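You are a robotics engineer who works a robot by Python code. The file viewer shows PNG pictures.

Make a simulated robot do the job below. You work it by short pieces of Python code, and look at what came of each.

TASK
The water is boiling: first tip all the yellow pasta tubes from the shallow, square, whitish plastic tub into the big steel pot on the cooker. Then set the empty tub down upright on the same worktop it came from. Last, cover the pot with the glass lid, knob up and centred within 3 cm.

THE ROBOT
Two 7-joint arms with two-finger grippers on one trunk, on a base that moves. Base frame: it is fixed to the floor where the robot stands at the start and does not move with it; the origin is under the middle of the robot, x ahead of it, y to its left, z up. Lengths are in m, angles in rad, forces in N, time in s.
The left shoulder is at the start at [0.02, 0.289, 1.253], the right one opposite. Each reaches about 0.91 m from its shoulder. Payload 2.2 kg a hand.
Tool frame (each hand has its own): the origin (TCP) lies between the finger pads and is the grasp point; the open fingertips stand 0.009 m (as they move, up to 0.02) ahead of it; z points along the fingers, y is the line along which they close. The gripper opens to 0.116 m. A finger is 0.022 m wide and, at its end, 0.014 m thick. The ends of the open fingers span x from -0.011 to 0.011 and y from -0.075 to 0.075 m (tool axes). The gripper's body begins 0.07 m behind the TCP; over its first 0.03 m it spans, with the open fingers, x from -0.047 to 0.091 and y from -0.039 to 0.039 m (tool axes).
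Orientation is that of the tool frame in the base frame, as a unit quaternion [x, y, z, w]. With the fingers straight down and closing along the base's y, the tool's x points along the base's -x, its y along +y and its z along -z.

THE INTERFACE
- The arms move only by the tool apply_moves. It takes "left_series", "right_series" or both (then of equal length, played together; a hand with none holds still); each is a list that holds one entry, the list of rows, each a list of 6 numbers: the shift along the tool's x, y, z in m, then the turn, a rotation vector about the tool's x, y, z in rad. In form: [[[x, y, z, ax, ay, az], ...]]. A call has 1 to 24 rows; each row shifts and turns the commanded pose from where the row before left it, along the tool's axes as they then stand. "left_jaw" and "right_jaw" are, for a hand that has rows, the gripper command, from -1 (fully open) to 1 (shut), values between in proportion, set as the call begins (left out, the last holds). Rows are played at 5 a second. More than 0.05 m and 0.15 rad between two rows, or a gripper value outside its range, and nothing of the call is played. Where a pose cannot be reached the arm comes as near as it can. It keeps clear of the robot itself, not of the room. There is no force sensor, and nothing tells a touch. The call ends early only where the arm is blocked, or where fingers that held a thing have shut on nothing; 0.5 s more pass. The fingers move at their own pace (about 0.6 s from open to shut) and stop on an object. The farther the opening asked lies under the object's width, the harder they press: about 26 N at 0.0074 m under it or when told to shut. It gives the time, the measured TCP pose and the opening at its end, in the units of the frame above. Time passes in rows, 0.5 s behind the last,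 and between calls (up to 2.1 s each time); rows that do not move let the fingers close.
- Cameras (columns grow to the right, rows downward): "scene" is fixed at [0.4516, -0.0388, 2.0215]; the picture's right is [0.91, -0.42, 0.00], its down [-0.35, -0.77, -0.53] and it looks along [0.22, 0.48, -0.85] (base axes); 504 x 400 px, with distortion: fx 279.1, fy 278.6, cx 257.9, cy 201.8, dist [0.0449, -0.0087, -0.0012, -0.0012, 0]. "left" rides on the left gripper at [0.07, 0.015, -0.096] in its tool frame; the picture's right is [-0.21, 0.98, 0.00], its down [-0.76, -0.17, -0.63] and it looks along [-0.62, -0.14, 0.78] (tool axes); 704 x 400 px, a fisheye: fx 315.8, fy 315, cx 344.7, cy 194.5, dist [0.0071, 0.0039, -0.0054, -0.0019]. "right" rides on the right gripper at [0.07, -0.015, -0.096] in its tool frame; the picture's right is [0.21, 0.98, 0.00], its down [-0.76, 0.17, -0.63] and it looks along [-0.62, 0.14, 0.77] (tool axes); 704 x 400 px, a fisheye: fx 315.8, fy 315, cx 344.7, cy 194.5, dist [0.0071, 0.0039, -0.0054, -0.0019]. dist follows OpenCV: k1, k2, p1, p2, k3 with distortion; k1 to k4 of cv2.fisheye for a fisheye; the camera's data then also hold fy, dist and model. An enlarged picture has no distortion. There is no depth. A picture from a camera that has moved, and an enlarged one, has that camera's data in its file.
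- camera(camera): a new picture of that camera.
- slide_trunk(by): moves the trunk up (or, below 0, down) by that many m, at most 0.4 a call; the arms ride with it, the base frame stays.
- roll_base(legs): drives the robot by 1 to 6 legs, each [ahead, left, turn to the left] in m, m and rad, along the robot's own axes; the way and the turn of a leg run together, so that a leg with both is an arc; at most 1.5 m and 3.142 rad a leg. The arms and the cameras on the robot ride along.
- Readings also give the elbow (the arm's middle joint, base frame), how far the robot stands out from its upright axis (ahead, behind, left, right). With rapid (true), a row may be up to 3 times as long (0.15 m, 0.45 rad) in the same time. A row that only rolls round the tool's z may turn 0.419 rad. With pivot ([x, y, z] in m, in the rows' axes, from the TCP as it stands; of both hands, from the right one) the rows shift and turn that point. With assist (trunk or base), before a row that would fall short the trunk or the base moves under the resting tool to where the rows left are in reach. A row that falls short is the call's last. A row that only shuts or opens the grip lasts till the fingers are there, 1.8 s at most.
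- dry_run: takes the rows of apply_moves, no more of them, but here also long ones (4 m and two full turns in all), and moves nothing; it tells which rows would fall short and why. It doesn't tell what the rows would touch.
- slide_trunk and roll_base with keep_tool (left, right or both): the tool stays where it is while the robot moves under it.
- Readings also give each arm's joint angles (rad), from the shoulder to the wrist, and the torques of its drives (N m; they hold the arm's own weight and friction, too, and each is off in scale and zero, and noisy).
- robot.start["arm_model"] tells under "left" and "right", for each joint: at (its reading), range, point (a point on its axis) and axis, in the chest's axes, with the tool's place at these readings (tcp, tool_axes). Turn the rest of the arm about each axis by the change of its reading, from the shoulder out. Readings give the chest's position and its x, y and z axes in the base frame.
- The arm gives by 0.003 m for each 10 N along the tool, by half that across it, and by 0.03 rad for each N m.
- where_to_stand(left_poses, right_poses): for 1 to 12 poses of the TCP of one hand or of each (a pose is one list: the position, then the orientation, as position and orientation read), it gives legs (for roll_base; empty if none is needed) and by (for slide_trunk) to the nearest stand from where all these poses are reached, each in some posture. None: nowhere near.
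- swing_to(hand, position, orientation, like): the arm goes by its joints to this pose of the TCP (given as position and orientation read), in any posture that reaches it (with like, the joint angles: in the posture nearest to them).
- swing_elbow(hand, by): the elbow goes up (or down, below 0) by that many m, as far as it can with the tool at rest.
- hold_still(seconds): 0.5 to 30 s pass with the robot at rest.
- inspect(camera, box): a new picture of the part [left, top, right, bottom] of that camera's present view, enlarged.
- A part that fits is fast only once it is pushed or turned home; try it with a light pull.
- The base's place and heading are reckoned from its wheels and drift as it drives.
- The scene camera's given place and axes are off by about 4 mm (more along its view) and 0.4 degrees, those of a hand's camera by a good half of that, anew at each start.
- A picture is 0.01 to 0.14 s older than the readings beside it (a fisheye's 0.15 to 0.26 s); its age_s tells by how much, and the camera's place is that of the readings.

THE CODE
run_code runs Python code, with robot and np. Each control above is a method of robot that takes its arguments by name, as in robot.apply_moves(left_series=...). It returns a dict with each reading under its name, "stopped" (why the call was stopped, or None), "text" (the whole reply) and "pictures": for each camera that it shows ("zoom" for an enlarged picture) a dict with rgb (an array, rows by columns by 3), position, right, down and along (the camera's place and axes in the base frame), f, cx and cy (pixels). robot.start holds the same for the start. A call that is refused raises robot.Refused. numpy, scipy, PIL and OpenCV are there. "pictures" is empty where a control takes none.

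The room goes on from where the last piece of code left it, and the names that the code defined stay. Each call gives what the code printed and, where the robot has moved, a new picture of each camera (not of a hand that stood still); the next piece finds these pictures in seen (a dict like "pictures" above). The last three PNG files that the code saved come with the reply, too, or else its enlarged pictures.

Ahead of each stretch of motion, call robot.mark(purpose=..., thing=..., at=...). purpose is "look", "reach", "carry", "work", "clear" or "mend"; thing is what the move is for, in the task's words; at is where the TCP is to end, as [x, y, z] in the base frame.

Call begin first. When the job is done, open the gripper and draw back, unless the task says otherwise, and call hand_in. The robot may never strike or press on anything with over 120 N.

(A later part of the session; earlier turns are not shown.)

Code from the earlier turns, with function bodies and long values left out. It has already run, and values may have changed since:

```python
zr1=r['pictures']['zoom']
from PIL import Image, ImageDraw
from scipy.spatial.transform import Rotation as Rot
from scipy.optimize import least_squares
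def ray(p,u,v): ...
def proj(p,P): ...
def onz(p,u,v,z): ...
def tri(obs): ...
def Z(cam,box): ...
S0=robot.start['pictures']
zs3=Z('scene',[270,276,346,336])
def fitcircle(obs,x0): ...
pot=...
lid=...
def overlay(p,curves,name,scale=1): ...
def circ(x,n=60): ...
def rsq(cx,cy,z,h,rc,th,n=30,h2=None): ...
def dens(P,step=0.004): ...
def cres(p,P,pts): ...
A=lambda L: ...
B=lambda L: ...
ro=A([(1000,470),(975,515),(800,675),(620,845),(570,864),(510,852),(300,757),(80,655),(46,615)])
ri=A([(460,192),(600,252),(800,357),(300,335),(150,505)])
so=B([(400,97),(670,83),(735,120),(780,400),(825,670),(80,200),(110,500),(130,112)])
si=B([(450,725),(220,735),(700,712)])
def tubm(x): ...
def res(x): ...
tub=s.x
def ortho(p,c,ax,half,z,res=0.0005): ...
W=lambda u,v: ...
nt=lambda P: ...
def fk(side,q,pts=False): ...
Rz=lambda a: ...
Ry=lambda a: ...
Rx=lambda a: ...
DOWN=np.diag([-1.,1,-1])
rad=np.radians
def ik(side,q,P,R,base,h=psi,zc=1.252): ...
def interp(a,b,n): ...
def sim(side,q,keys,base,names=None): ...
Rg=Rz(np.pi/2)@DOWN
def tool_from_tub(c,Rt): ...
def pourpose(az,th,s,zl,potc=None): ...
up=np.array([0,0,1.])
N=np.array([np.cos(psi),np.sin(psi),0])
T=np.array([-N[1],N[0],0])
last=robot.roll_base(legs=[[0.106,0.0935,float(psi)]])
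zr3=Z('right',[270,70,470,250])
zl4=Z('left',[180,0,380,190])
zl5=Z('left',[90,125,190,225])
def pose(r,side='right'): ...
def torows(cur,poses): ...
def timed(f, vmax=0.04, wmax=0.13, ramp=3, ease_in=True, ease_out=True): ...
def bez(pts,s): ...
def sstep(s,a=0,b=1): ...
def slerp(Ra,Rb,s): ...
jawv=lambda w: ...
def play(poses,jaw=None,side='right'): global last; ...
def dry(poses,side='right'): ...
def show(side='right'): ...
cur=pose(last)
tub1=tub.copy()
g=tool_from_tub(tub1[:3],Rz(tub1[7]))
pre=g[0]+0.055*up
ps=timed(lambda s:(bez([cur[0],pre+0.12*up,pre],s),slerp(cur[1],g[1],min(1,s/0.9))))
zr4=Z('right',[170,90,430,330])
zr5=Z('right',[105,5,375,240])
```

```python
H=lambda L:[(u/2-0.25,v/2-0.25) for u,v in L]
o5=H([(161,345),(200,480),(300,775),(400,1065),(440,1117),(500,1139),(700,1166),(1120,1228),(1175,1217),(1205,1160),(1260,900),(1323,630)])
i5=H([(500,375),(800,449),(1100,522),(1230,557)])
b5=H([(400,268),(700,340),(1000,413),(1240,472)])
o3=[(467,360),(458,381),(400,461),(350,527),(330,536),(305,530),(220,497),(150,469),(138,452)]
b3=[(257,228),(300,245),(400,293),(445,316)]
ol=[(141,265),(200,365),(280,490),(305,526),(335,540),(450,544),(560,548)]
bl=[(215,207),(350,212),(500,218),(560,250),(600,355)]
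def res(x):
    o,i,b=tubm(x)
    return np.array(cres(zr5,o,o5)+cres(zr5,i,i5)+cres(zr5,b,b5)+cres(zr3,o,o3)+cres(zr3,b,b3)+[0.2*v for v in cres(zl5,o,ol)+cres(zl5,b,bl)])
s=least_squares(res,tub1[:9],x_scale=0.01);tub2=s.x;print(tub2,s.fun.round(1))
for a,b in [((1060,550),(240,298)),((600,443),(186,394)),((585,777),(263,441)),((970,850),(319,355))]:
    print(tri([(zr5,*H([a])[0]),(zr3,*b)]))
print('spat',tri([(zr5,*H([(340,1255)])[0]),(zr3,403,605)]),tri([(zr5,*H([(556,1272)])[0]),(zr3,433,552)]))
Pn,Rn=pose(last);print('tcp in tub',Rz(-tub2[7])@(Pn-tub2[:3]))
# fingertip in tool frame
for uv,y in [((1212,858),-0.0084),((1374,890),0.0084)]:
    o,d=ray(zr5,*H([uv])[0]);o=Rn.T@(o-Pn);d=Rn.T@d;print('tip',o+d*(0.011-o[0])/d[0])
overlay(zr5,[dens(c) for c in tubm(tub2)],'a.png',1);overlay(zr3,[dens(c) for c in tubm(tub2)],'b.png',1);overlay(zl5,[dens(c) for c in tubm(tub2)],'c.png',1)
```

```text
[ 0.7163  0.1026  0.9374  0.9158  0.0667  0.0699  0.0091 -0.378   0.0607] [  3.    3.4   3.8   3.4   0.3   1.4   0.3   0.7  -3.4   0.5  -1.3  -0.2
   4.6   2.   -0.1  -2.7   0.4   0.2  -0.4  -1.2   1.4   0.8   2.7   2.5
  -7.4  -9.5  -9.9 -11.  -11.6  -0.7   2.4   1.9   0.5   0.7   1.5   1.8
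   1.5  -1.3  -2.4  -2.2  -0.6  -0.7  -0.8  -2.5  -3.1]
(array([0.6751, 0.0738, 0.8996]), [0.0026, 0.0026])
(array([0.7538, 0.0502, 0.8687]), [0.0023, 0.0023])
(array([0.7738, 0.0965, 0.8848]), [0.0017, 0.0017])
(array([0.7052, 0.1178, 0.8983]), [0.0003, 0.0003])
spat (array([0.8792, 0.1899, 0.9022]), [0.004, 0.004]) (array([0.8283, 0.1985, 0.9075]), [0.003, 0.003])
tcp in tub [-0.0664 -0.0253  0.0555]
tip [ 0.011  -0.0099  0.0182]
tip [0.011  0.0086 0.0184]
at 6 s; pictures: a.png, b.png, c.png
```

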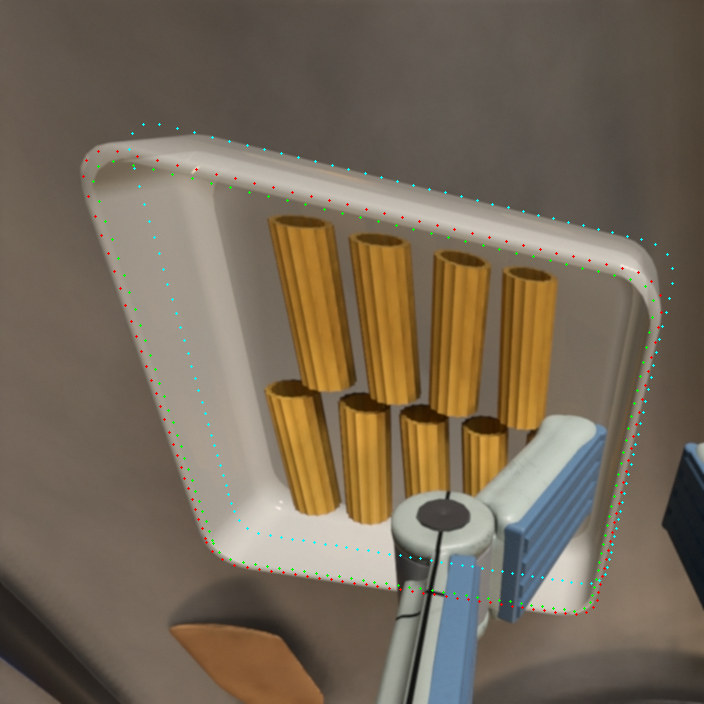

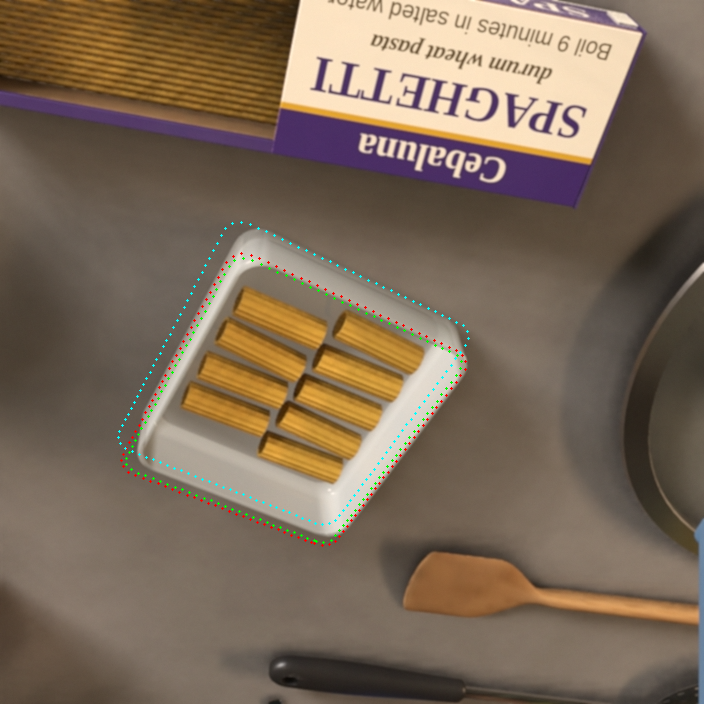

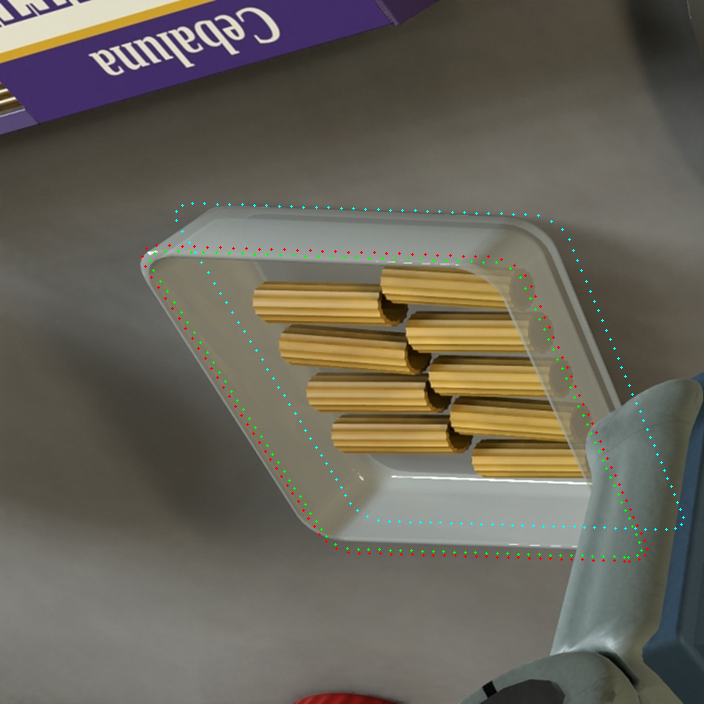

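```python
raw=robot.camera(camera='right')['pictures']['right']
overlay(raw,[dens(c) for c in tubm(tub1)],'a.png',4).crop((380,0,1560,1000)).save('a.png')
for uv in [(1060,550),(600,443),(585,777),(970,850),(161,345),(340,1255)]:
    o,d=ray(zr5,*H([uv])[0]);print(uv,(proj(raw,o+0.2*d)[0]+0.5)*4-[380,0],(proj(zr4,o+0.2*d)[0]+0.25)*2)
zr6=Z('right',[105,5,235,125]);print({a:b for a,b in zr6.items() if a!='rgb'})
overlay(zr6,[dens(c) for c in tubm(tub1)],'b.png',1)
zr7=Z('right',[240,10,380,150]);print({a:b for a,b in zr7.items() if a!='rgb'})
overlay(zr7,[dens(c) for c in tubm(tub1)],'c.png',1)
```

```text
(1060, 550) [771.4938 207.5869] [ 684.375  -116.3725]
(600, 443) [366.1827 162.3081] [  89.1685 -254.8177]
(585, 777) [316.7232 454.553 ] [ 69.7465 177.3645]
(970, 850) [665.3474 502.4896] [567.9136 271.8201]
(161, 345) [ 83.7035 156.503 ] [-478.857  -381.6158]
(340, 1255) [124.7336 913.929 ] [-247.2918  795.895 ]
{'position': array([0.6333, 0.0342, 1.0894]), 'right': array([-0.9859,  0.1674,  0.0037]), 'down': array([0.1321, 0.764 , 0.6316]), 'along': array([ 0.1029,  0.6231, -0.7753]), 'f': 923.6, 'cx': 1043.5, 'cy': 873.5, 'age_s': 0.24}
{'position': array([0.6333, 0.0342, 1.0894]), 'right': array([-0.9859,  0.1674,  0.0037]), 'down': array([0.1321, 0.764 , 0.6316]), 'along': array([ 0.1029,  0.6231, -0.7753]), 'f': 1286.3, 'cx': 521.7, 'cy': 887.8, 'age_s': 0.24}
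at 6 s; pictures: a.png, b.png, c.png
```

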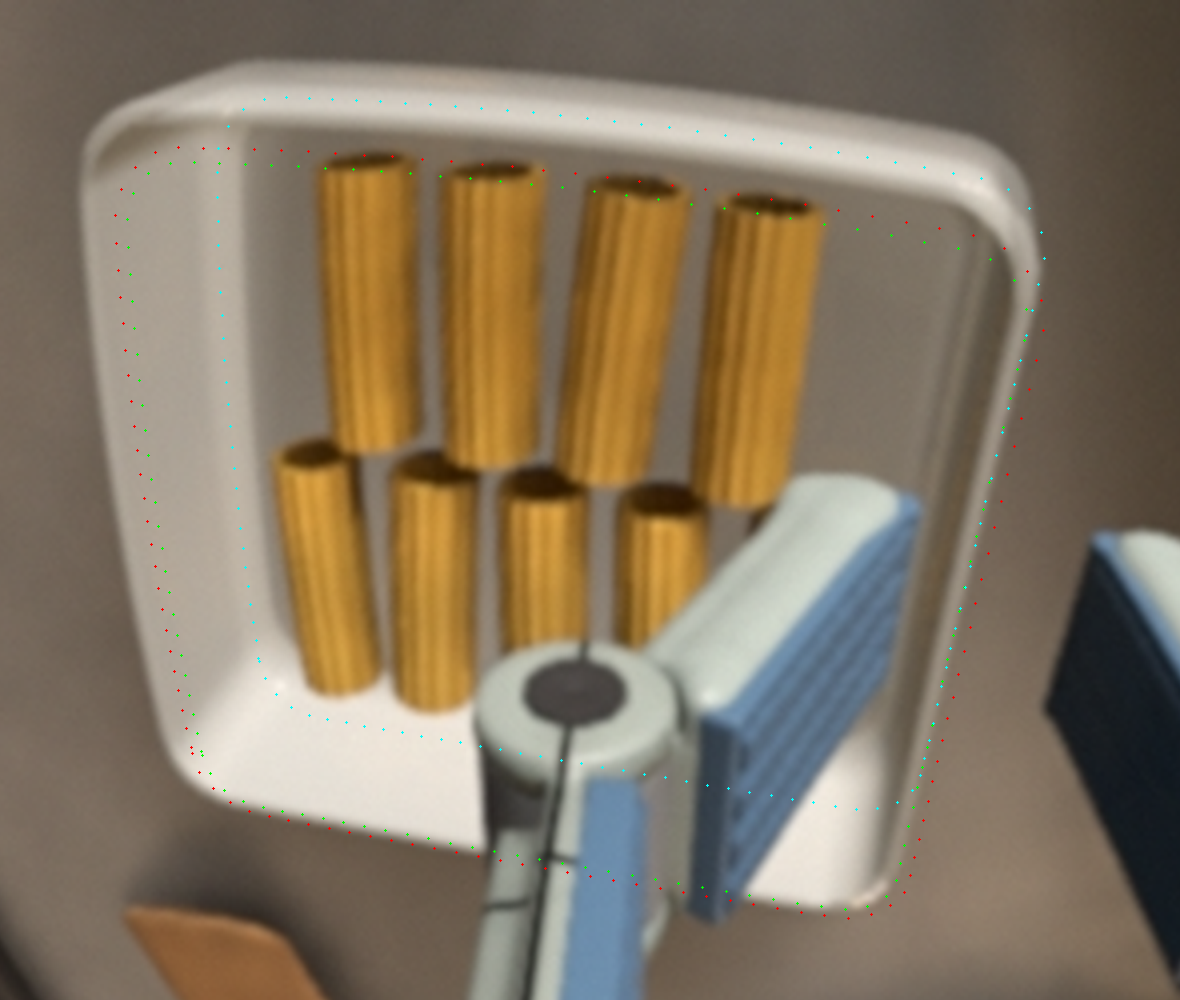

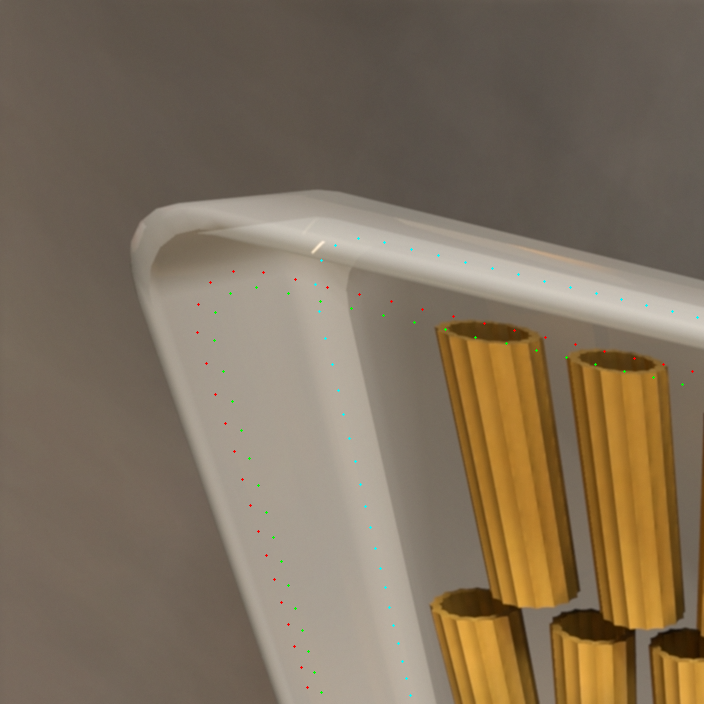

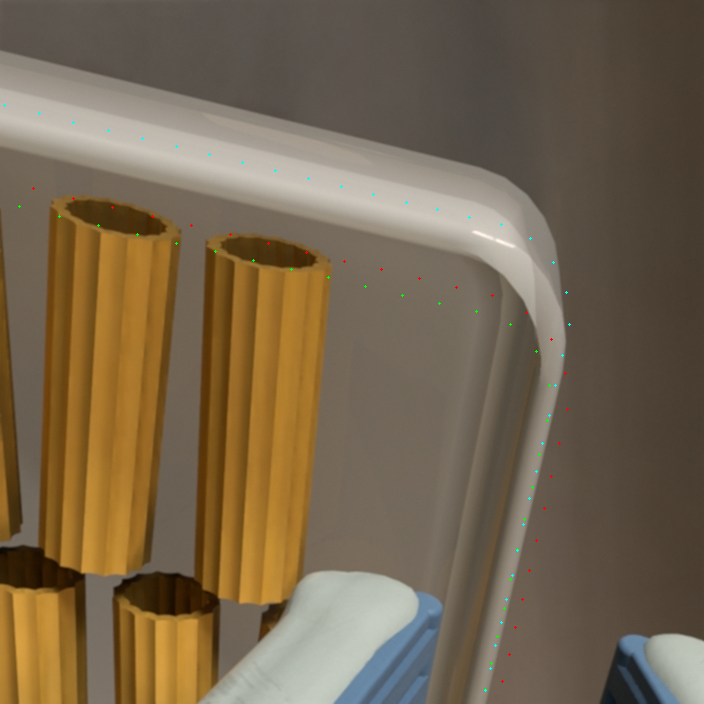

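```python
zr8=Z('right',[400,0,580,240]);Image.fromarray(zr8['rgb']).resize((1408,1408),Image.LANCZOS).save('a.png')
sc=[(315,693),(409,689),(519,684),(623,679),(335,427),(432,422),(527,416),(636,412)]
r5=[(1060,550),(924,518),(760,481),(600,443),(970,850),(848,828),(730,805),(585,777)]
Ps=np.array([onz(zs3,*q,0.918) for q in B(sc)])
for z in (0.91,0.92,0.93,0.94):
    Pr=np.array([onz(zr5,*q,z) for q in H(r5)])
    print(z,np.linalg.norm(Pr-Pr.mean(0))/np.linalg.norm(Ps-Ps.mean(0)),(Pr-Ps).mean(0),np.linalg.norm(Pr[0]-Pr[3]),np.linalg.norm(Ps[0]-Ps[3]),np.linalg.norm(Pr[:4].mean(0)-Pr[4:].mean(0)),np.linalg.norm(Ps[:4].mean(0)-Ps[4:].mean(0)))
for nm,p,po,pi in [('zr5',zr5,o5,i5),('zr1',zr1,ro,ri),('zs3',zs3,so,si)]:
    def res(x):
        return np.array(cres(p,rsq(x[0],x[1],0.942,x[2],x[4],x[5],h2=x[3]),po)+cres(p,rsq(x[0],x[1],0.942,x[2]-0.0025,x[4]-0.0025,x[5],h2=x[3]-0.0025),pi))
    s=least_squares(res,[0.712,0.1,0.063,0.057,0.011,-0.38],x_scale=0.01);print(nm,s.x,np.abs(s.fun).max())
Image.fromarray(S0['right']['rgb']).crop((90,90,570,300)).resize((1440,630),Image.LANCZOS).save('b.png')
```

```text
0.91 1.0838449386428612 [ 0.0076  0.0039 -0.008 ] 0.06300725354795594 0.0574118283908138 0.051980387951291354 0.048114011311103475
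0.92 1.0234299476371274 [0.0031 0.0014 0.002 ] 0.05949514353970872 0.0574118283908138 0.04908293042892282 0.048114011311103475
0.93 0.9630149566313944 [-0.0014 -0.0012  0.012 ] 0.055983033531461494 0.0574118283908138 0.046185472906554205 0.048114011311103475
0.94 0.9025999656256614 [-0.006  -0.0037  0.022 ] 0.05247092352321417 0.0574118283908138 0.04328801538418582 0.048114011311103475
zr5 [ 0.7143  0.1001  0.0651  0.0595  0.0112 -0.3868] 2.19250744137972
zr1 [ 0.7117  0.1017  0.0631  0.0575  0.012  -0.3878] 2.1495660571902975
zs3 [ 0.7085  0.0976  0.0633  0.0572  0.5443 -0.3814] 0.485687125044129
at 6 s; pictures: a.png, b.png
```

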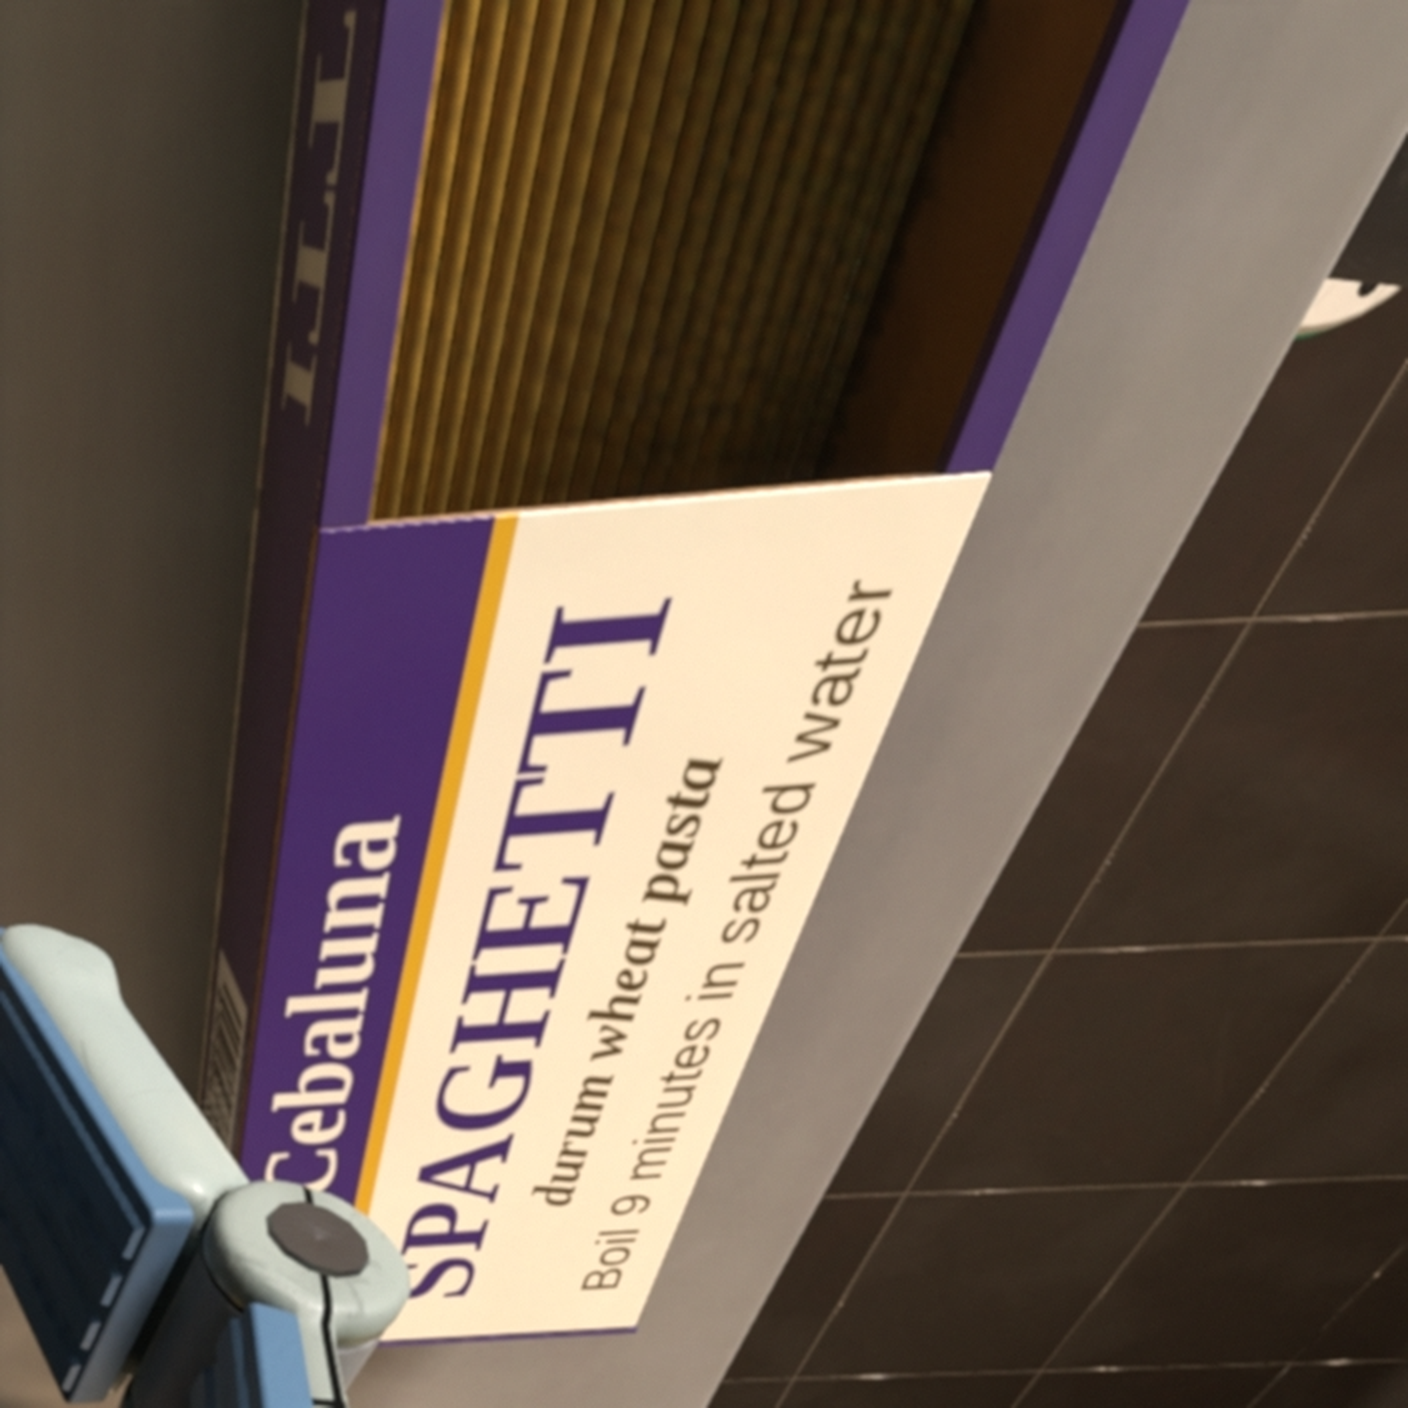

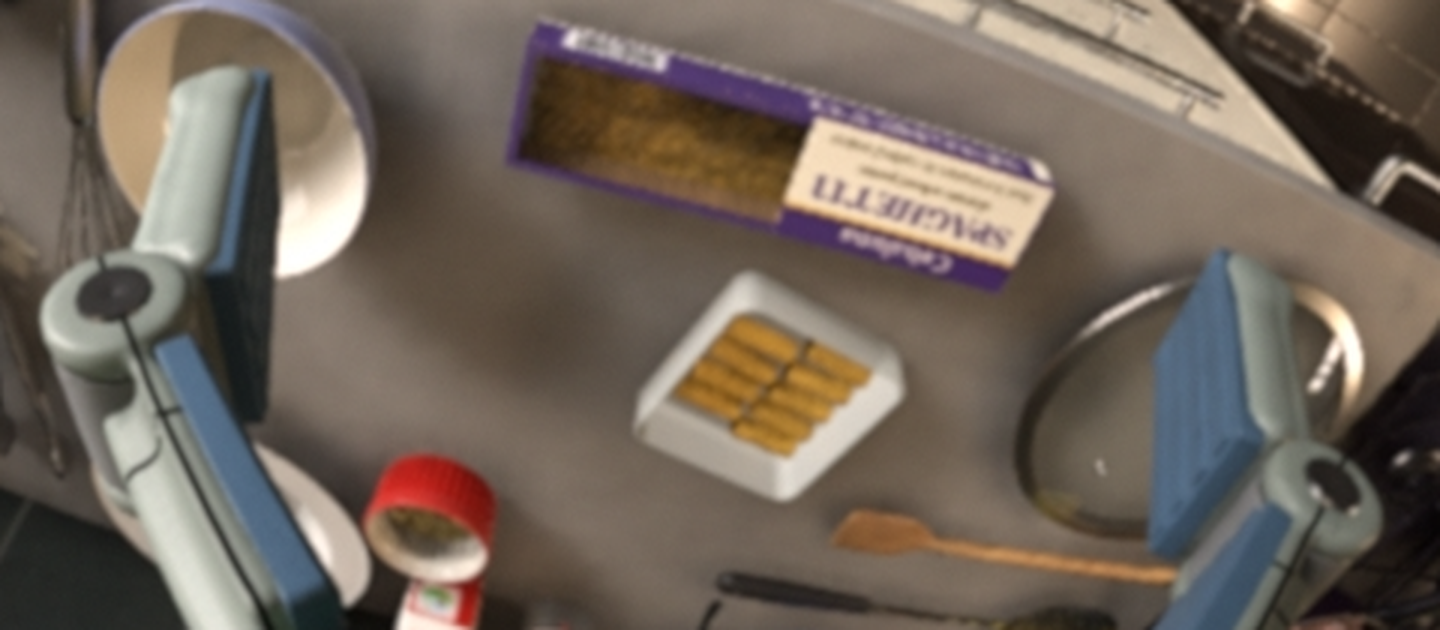

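```python
cur=pose(last); tgt=cur[0]+cur[1]@np.array([0.003,-0.001,0.052])
robot.mark(purpose='reach',thing='plastic tub with the pasta tubes',at=[float(v) for v in tgt])
play(timed(lambda s:(bez([cur[0],tgt+0.025*up,tgt],s),cur[1]),vmax=0.02,ramp=2))
print(last['right_position'],tgt)
last=robot.apply_moves(right_series=[[[0,0,0,0,0,0]]],right_jaw=1);show()
Pgr,Rgr=pose(last)
zr9=Z('right',[200,0,460,200])
```

```text
[0.6448, 0.0987, 0.9424] [0.645  0.1005 0.9409]
time: 7.7
right_position: [0.6446, 0.0992, 0.9426]
right_orientation: [-0.558, 0.83, 0.001, -0.001]
right_width: 0.0019
right_joint angles: [1.859, -0.312, 0.717, 1.096, -0.757, -0.962, -0.3]
right_joint torques: [21.19, 2.94, 4.04, -5.69, 0.08, -0.19, -0.13]
right_elbow: [0.4408, -0.114, 1.3266]
right joints allow a turn about the tool's z of: [1.047, -2.793]
trunk travel left (down, up): [-0.396, 0.094]
robot x, y, heading: [0.111, 0.0877, -0.128]
stands out: [0.584, 0.297, 0.553, 0.357]
chest position: [0.1163, 0.0917, 1.2527]
chest axes: [[0.992, -0.1266, -0.0042], [0.1265, 0.992, -0.0028], [0.0045, 0.0023, 1.0]]
at 8 s; pictures: scene, right, 033_zoom.png
```

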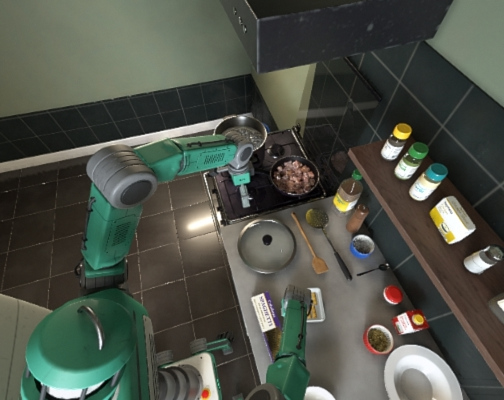

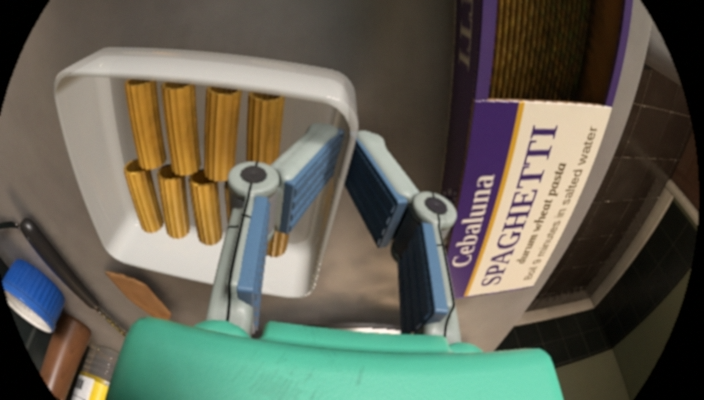

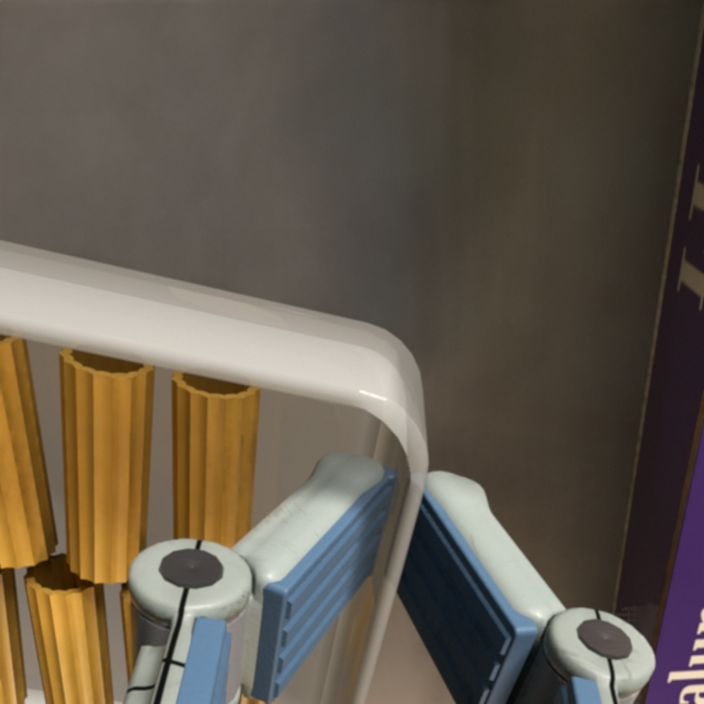

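```python
def tool_ray(p,u,v):
    # ray in tool frame through the nominal right-camera mount
    q=dict(p);q['position']=np.array([0.07,-0.015,-0.096])
    q['right'],q['down'],q['along']=CAMT
    return q
R0=pose(robot.start)[1];CAMT=[R0.T@S0['right'][k] for k in ('right','down','along')]
def ontoolx(p,u,v,x=0.011):
    o,d=ray(tool_ray(p,0,0),u,v);return o+d*(x-o[0])/d[0]
print([ontoolx(zr9,*uv) for uv in [(395,472),(286,590),(420,492),(514,628)]])
print([ontoolx(zr4,*uv) for uv in H([(880,285),(668,538),(1087,325),(1288,648)])])
grasp_pic=robot.camera(camera='right')['pictures']['right']
AZ=rad(-95)
cur=pose(last);Rc=Rz(AZ)@Rg
B1=np.array([*last['robot x, y, heading'][:2],0]);print(nt(B1),nt(cur[0]),nt(pot[:3]),nt(lid[:3]))
Pc=0.62*N+0.15*T+1.17*up
ps=timed(lambda s:(bez([cur[0],cur[0]+0.12*up,Pc],s),slerp(cur[1],Rc,sstep(s,0.2,1.0))),vmax=0.03,wmax=0.14)
print(len(ps),dry(ps))
B2=0.105*N+0.90*T
q=sim('right',last['right_joint angles'],[(Pc,Rc)],B1)
ks=[pourpose(AZ,rad(t),s,z) for t,s,z in [(0,0.07,0.08),(20,0.02,0.07),(45,-0.03,0.05),(70,-0.04,0.03),(95,-0.04,0.03),(120,-0.03,0.04)]]
q=sim('right',q,ks+[(np.array([0.65,0.55,1.2]),Rz(rad(-70))@Ry(rad(40))@Rg),(Pgr+0.1*up,Rgr),(Pgr,Rgr),(np.array([0.687,0.383,0.96]),Rz(rad(0))@DOWN),(np.array([0.786,0.887,1.11]),Rz(rad(20))@DOWN)],B2)
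```

```text
[array([ 0.011 , -0.0023,  0.0186]), array([ 0.011 , -0.0174, -0.0211]), array([0.011 , 0.0023, 0.013 ]), array([ 0.011 ,  0.0151, -0.021 ])]
[array([ 0.011 , -0.0101,  0.0199]), array([ 0.011 , -0.022 , -0.0202]), array([0.011 , 0.0084, 0.0201]), array([ 0.011 ,  0.0199, -0.0206])]
[0.099  0.1011 0.    ] [0.6268 0.1803 0.9426] [0.667  0.9798 1.0648] [0.6338 0.4668 0.9154]
14 every row is in reach
0 [0.634 0.07  1.17 ] [ 2.35 -0.27  0.66  1.19 -0.31 -1.18  0.74] 0.0 el [ 0.37 -0.12  1.48] wr [0.634 0.07  1.378]
0 [0.769 0.944 1.14 ] [ 2.04 -0.4   0.89  0.77 -0.64 -1.39  0.88] 0.0 el [0.52 0.72 1.38] wr [0.769 0.944 1.348]
1 [0.773 0.988 1.173] [ 2.09 -0.31  0.94  0.88 -0.44 -1.12  0.82] 0.0 el [0.52 0.69 1.41] wr [0.767 0.917 1.368]
2 [0.775 1.01  1.2  ] [ 2.02 -0.11  1.1   1.11 -0.33 -0.76  0.69] 0.0 el [0.54 0.62 1.4 ] wr [0.762 0.864 1.347]
3 [0.772 0.976 1.211] [ 1.76  0.18  1.36  1.36 -0.28 -0.5   0.4 ] 0.0 el [0.55 0.51 1.32] wr [0.755 0.782 1.282]
4 [0.767 0.923 1.22 ] [ 1.34  0.34  1.76  1.47 -0.21 -0.51  0.03] 0.0 el [0.54 0.46 1.18] wr [0.749 0.717 1.202]
5 [0.762 0.861 1.216] [ 0.95  0.32  2.12  1.44 -0.07 -0.73 -0.29] 0.0 el [0.49 0.47 1.06] wr [0.746 0.682 1.112]
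6 [0.65 0.55 1.2 ] [ 1.75  0.97  1.6   1.61 -0.78 -1.59  0.26] 0.0 el [0.4  0.28 1.3 ] wr [0.696 0.425 1.359]
7 [0.645 0.099 1.043] [ 1.6   1.14  1.51  0.87 -1.54 -1.56 -1.57] 0.0 el [0.35 0.25 1.26] wr [0.645 0.099 1.25 ]
8 [0.645 0.099 0.943] [ 1.41  1.09  1.49  0.8  -1.47 -1.36 -1.6 ] 0.0 el [0.36 0.26 1.22] wr [0.645 0.099 1.15 ]
9 [0.687 0.383 0.96 ] [ 1.48  1.04  1.46  1.6  -1.62 -1.39  0.44] 0.0 el [0.38 0.27 1.23] wr [0.687 0.383 1.168]
10 [0.786 0.887 1.11 ] [ 1.68 -0.15  1.58  0.91 -1.48 -1.64  0.6 ] 0.0 el [0.56 0.63 1.29] wr [0.786 0.887 1.318]
at 8 s; pictures: scene
```

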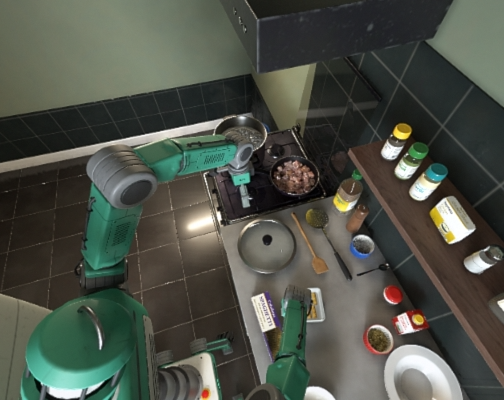

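```python
robot.mark(purpose='carry',thing='plastic tub with the pasta tubes',at=[0.77,0.93,1.17])
cur=pose(last)
play(timed(lambda s:(cur[0]+0.06*s*up,cur[1]),vmax=0.015,ramp=2));show()
lift_pic=robot.camera(camera='right')['pictures']['right']
Image.fromarray(np.vstack([grasp_pic['rgb'][20:340,30:480],lift_pic['rgb'][20:340,30:480]])).resize((900,1280),Image.LANCZOS).save('a.png')
Image.fromarray(Z('left',[40,90,190,260])['rgb']).save('b.png')
```

```text
time: 9.1
right_position: [0.643, 0.1003, 1.0024]
right_orientation: [-0.558, 0.83, 0.001, -0.001]
right_width: 0.0031
right_joint angles: [1.958, -0.274, 0.789, 1.14, -0.745, -1.038, -0.295]
right_joint torques: [21.44, 3.75, 4.93, -6.56, 0.12, -0.08, -0.12]
right_elbow: [0.4318, -0.1204, 1.3637]
right joints allow a turn about the tool's z of: [1.047, -2.793]
trunk travel left (down, up): [-0.396, 0.094]
robot x, y, heading: [0.111, 0.0877, -0.128]
stands out: [0.583, 0.297, 0.552, 0.356]
chest position: [0.1161, 0.0904, 1.2516]
chest axes: [[0.992, -0.1266, -0.0043], [0.1265, 0.992, -0.0027], [0.0046, 0.0021, 1.0]]
at 9 s; pictures: scene, right, a.png, b.png
```

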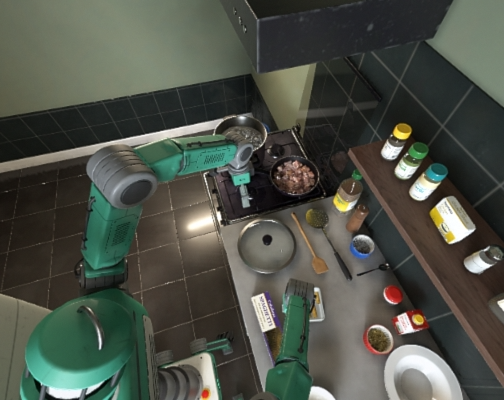

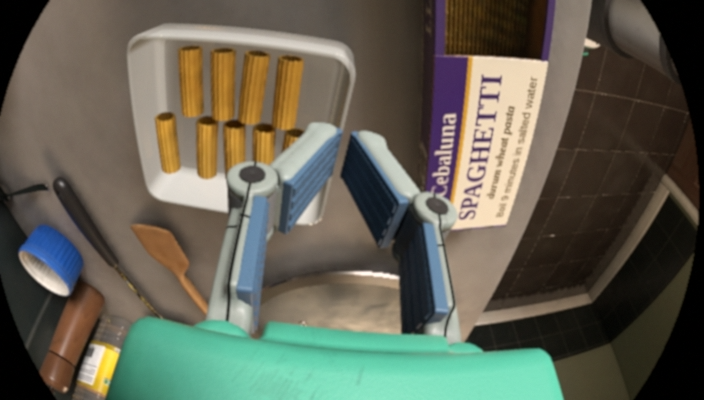

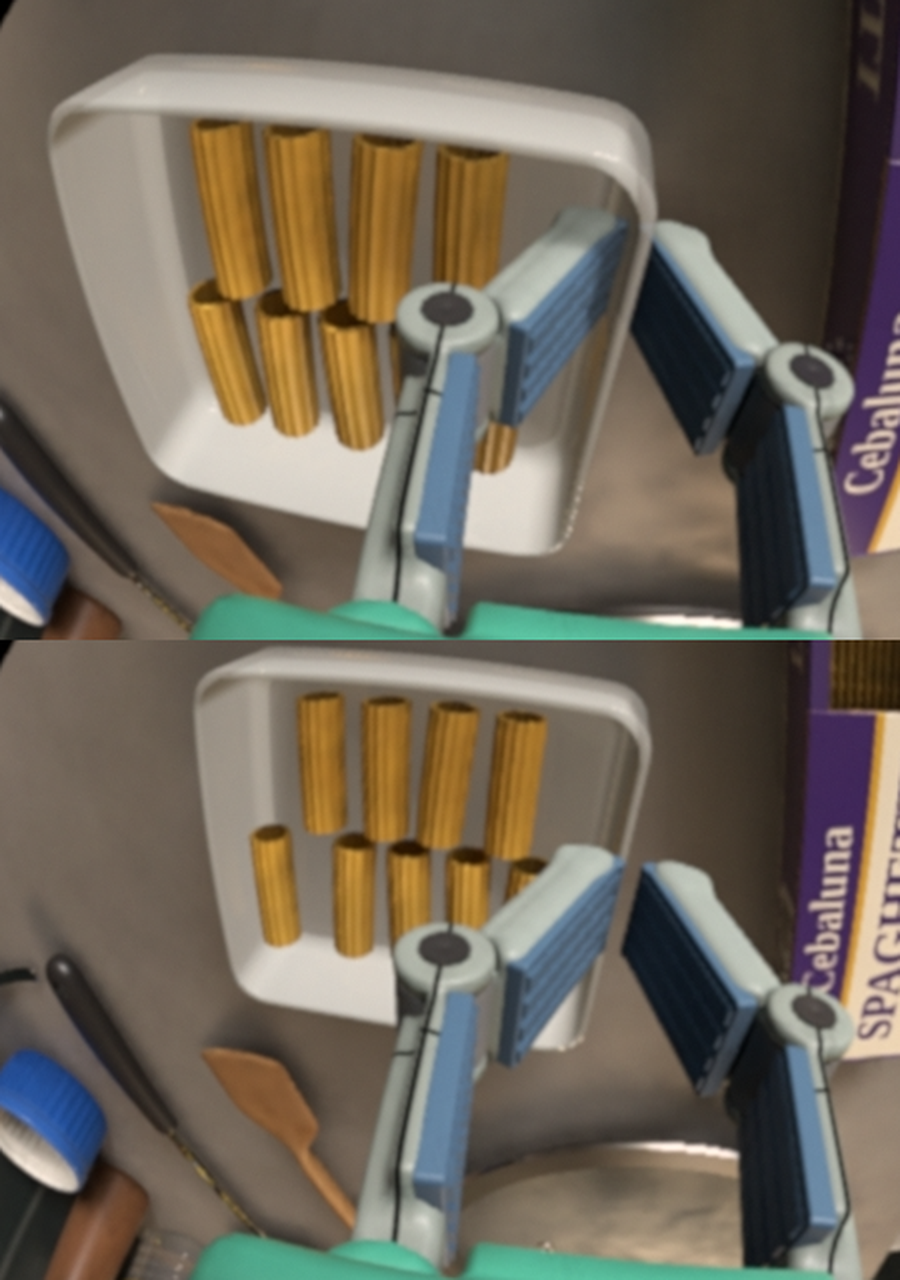

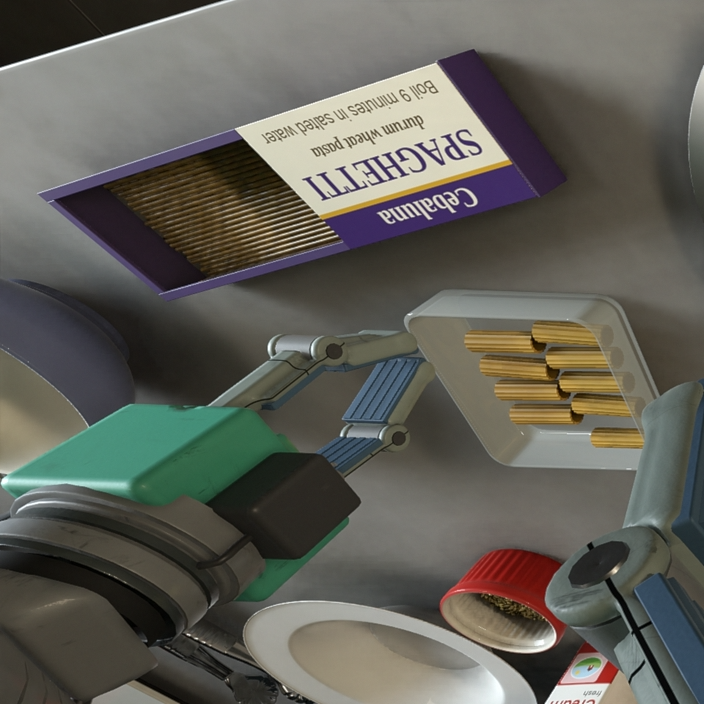

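```python
print(last['text'][-300:],last['stopped'])
zt=Z('right',[295,110,395,200]);Image.fromarray(zt['rgb']).save('a.png')
zt2=Z('left',[65,140,125,200]);Image.fromarray(zt2['rgb']).save('b.png')
zt3=Z('left',[100,135,180,215]);Image.fromarray(zt3['rgb']).save('c.png')
```

```text
about the tool's z of: [1.047, -2.793]
trunk travel left (down, up): [-0.396, 0.094]
robot x, y, heading: [0.111, 0.0877, -0.128]
stands out: [0.583, 0.297, 0.552, 0.356]
chest position: [0.1161, 0.0904, 1.2516]
chest axes: [[0.992, -0.1266, -0.0043], [0.1265, 0.992, -0.0027], [0.0046, 0.0021, 1.0]] None
at 9 s; pictures: a.png, b.png, c.png
```

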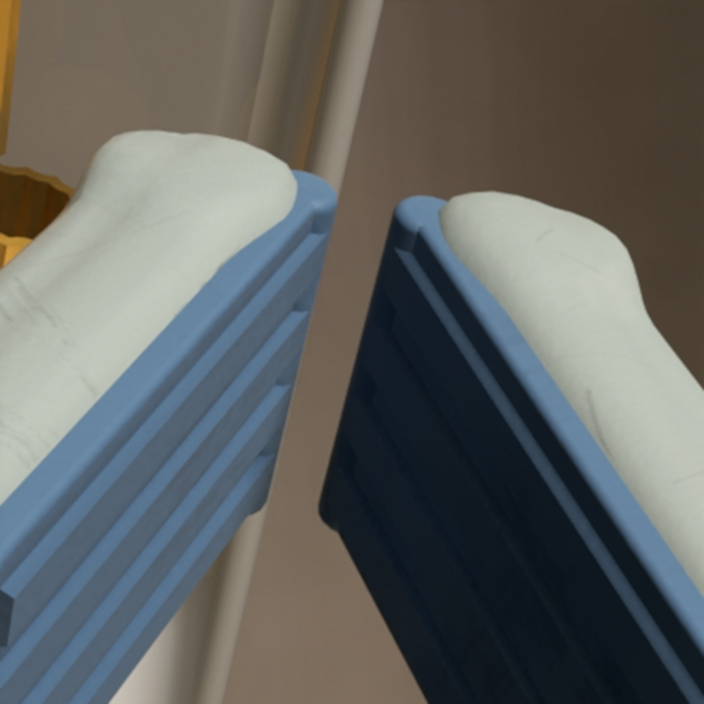

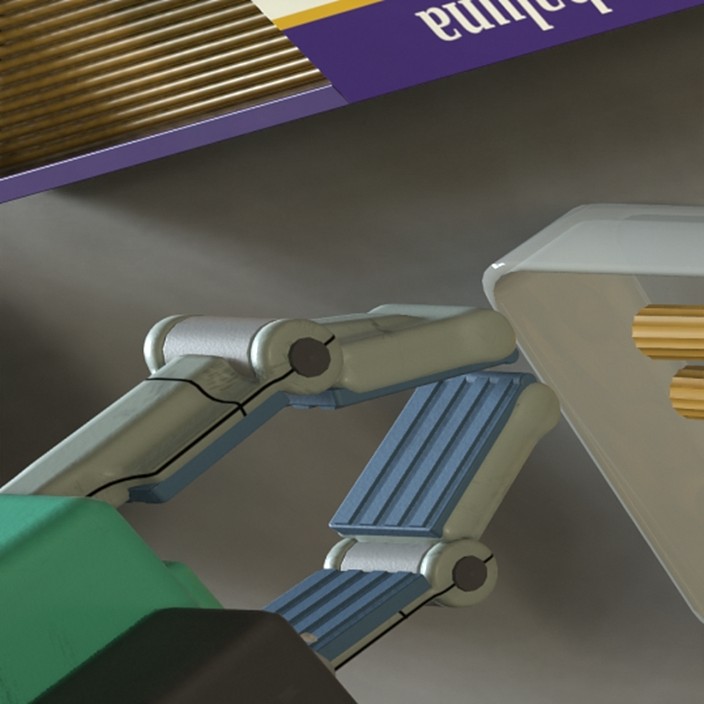

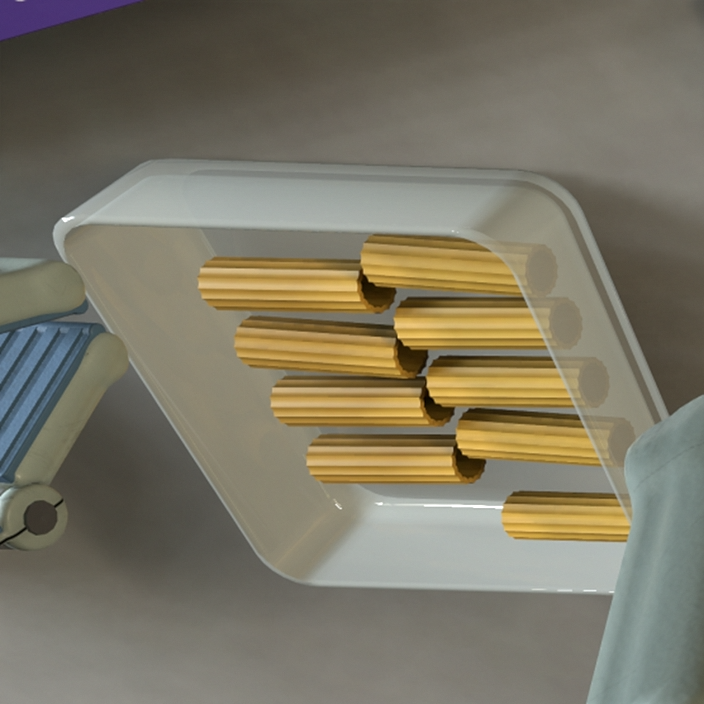

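```python
print(ontoolx(zt,336,205),ontoolx(zt,393,212))
robot.mark(purpose='mend',thing='plastic tub with the pasta tubes',at=[float(v) for v in pose(last)[0]])
last=robot.apply_moves(right_series=[[[0,0,0,0,0,0]]],right_jaw=1);print(last['time'],last['right_width'],last['stopped'])
zt=Z('right',[295,110,395,200])
```

```text
[ 0.011  -0.0027  0.017 ] [0.011  0.0008 0.0175]
9.5 0.0 stopped in row 1 (right hand): the held thing left the tool; the commanded pose is now the measured one
at 10 s; pictures: scene, right, 046_zoom.png
```

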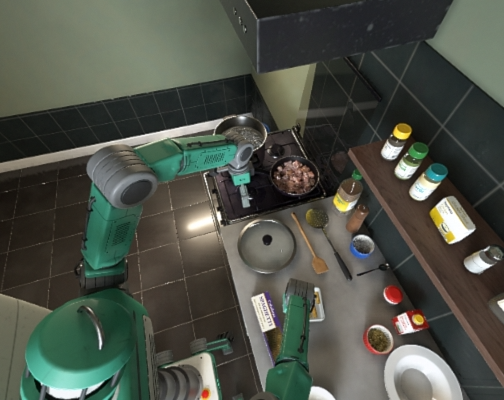

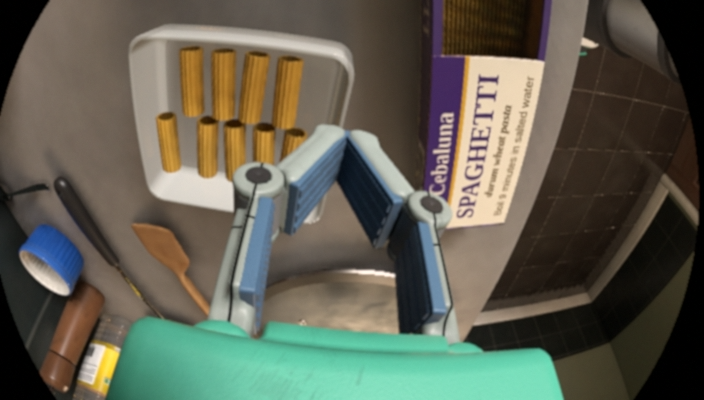

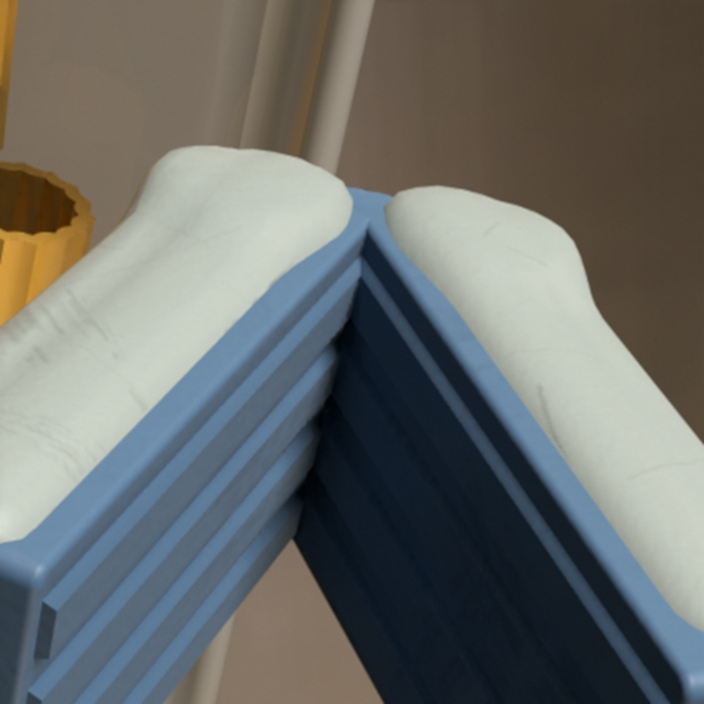

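```python
show()
zl6=Z('left',[90,125,190,225])
a=ortho(zl5,tub1[:2],tub1[7],0.09,0.942,0.0003);b=ortho(zl6,tub1[:2],tub1[7],0.09,0.942,0.0003)
Image.fromarray(np.hstack([a,b,np.dstack([a[...,0],b[...,0],b[...,0]])])).save('a.png')
zr10=Z('right',[105,5,375,240])
a=ortho(zr5,[0.7116,0.0979],tub1[7],0.09,0.924,0.0003);b=ortho(zr10,[0.7116,0.0979],tub1[7],0.09,0.924,0.0003);c=ortho(grasp_pic,[0.7116,0.0979],tub1[7],0.09,0.924,0.0003)
Image.fromarray(np.hstack([a,c,b])).save('b.png')
a=ortho(zr5,[0.7116,0.0979],tub1[7],0.09,0.947,0.0003);b=ortho(zr10,[0.7116,0.0979],tub1[7],0.09,0.947,0.0003);c=ortho(grasp_pic,[0.7116,0.0979],tub1[7],0.09,0.947,0.0003)
Image.fromarray(np.hstack([a,c,b])).save('c.png')
```

```text
time: 9.5
right_position: [0.6434, 0.1008, 1.0028]
right_orientation: [-0.558, 0.83, 0.001, -0.001]
right_width: 0.0
right_joint angles: [1.958, -0.276, 0.789, 1.136, -0.744, -1.04, -0.295]
right_joint torques: [21.8, 3.16, 4.98, -6.46, 0.13, -0.12, -0.1]
right_elbow: [0.4318, -0.1204, 1.3637]
right joints allow a turn about the tool's z of: [1.047, -2.793]
trunk travel left (down, up): [-0.397, 0.093]
robot x, y, heading: [0.111, 0.0877, -0.128]
stands out: [0.583, 0.297, 0.553, 0.356]
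chest position: [0.1161, 0.0905, 1.2516]
chest axes: [[0.9919, -0.1266, -0.0043], [0.1266, 0.992, -0.0027], [0.0046, 0.0022, 1.0]]
stopped in row 1 (right hand): the held thing left the tool; the commanded pose is now the measured one
at 10 s; pictures: a.png, b.png, c.png
```

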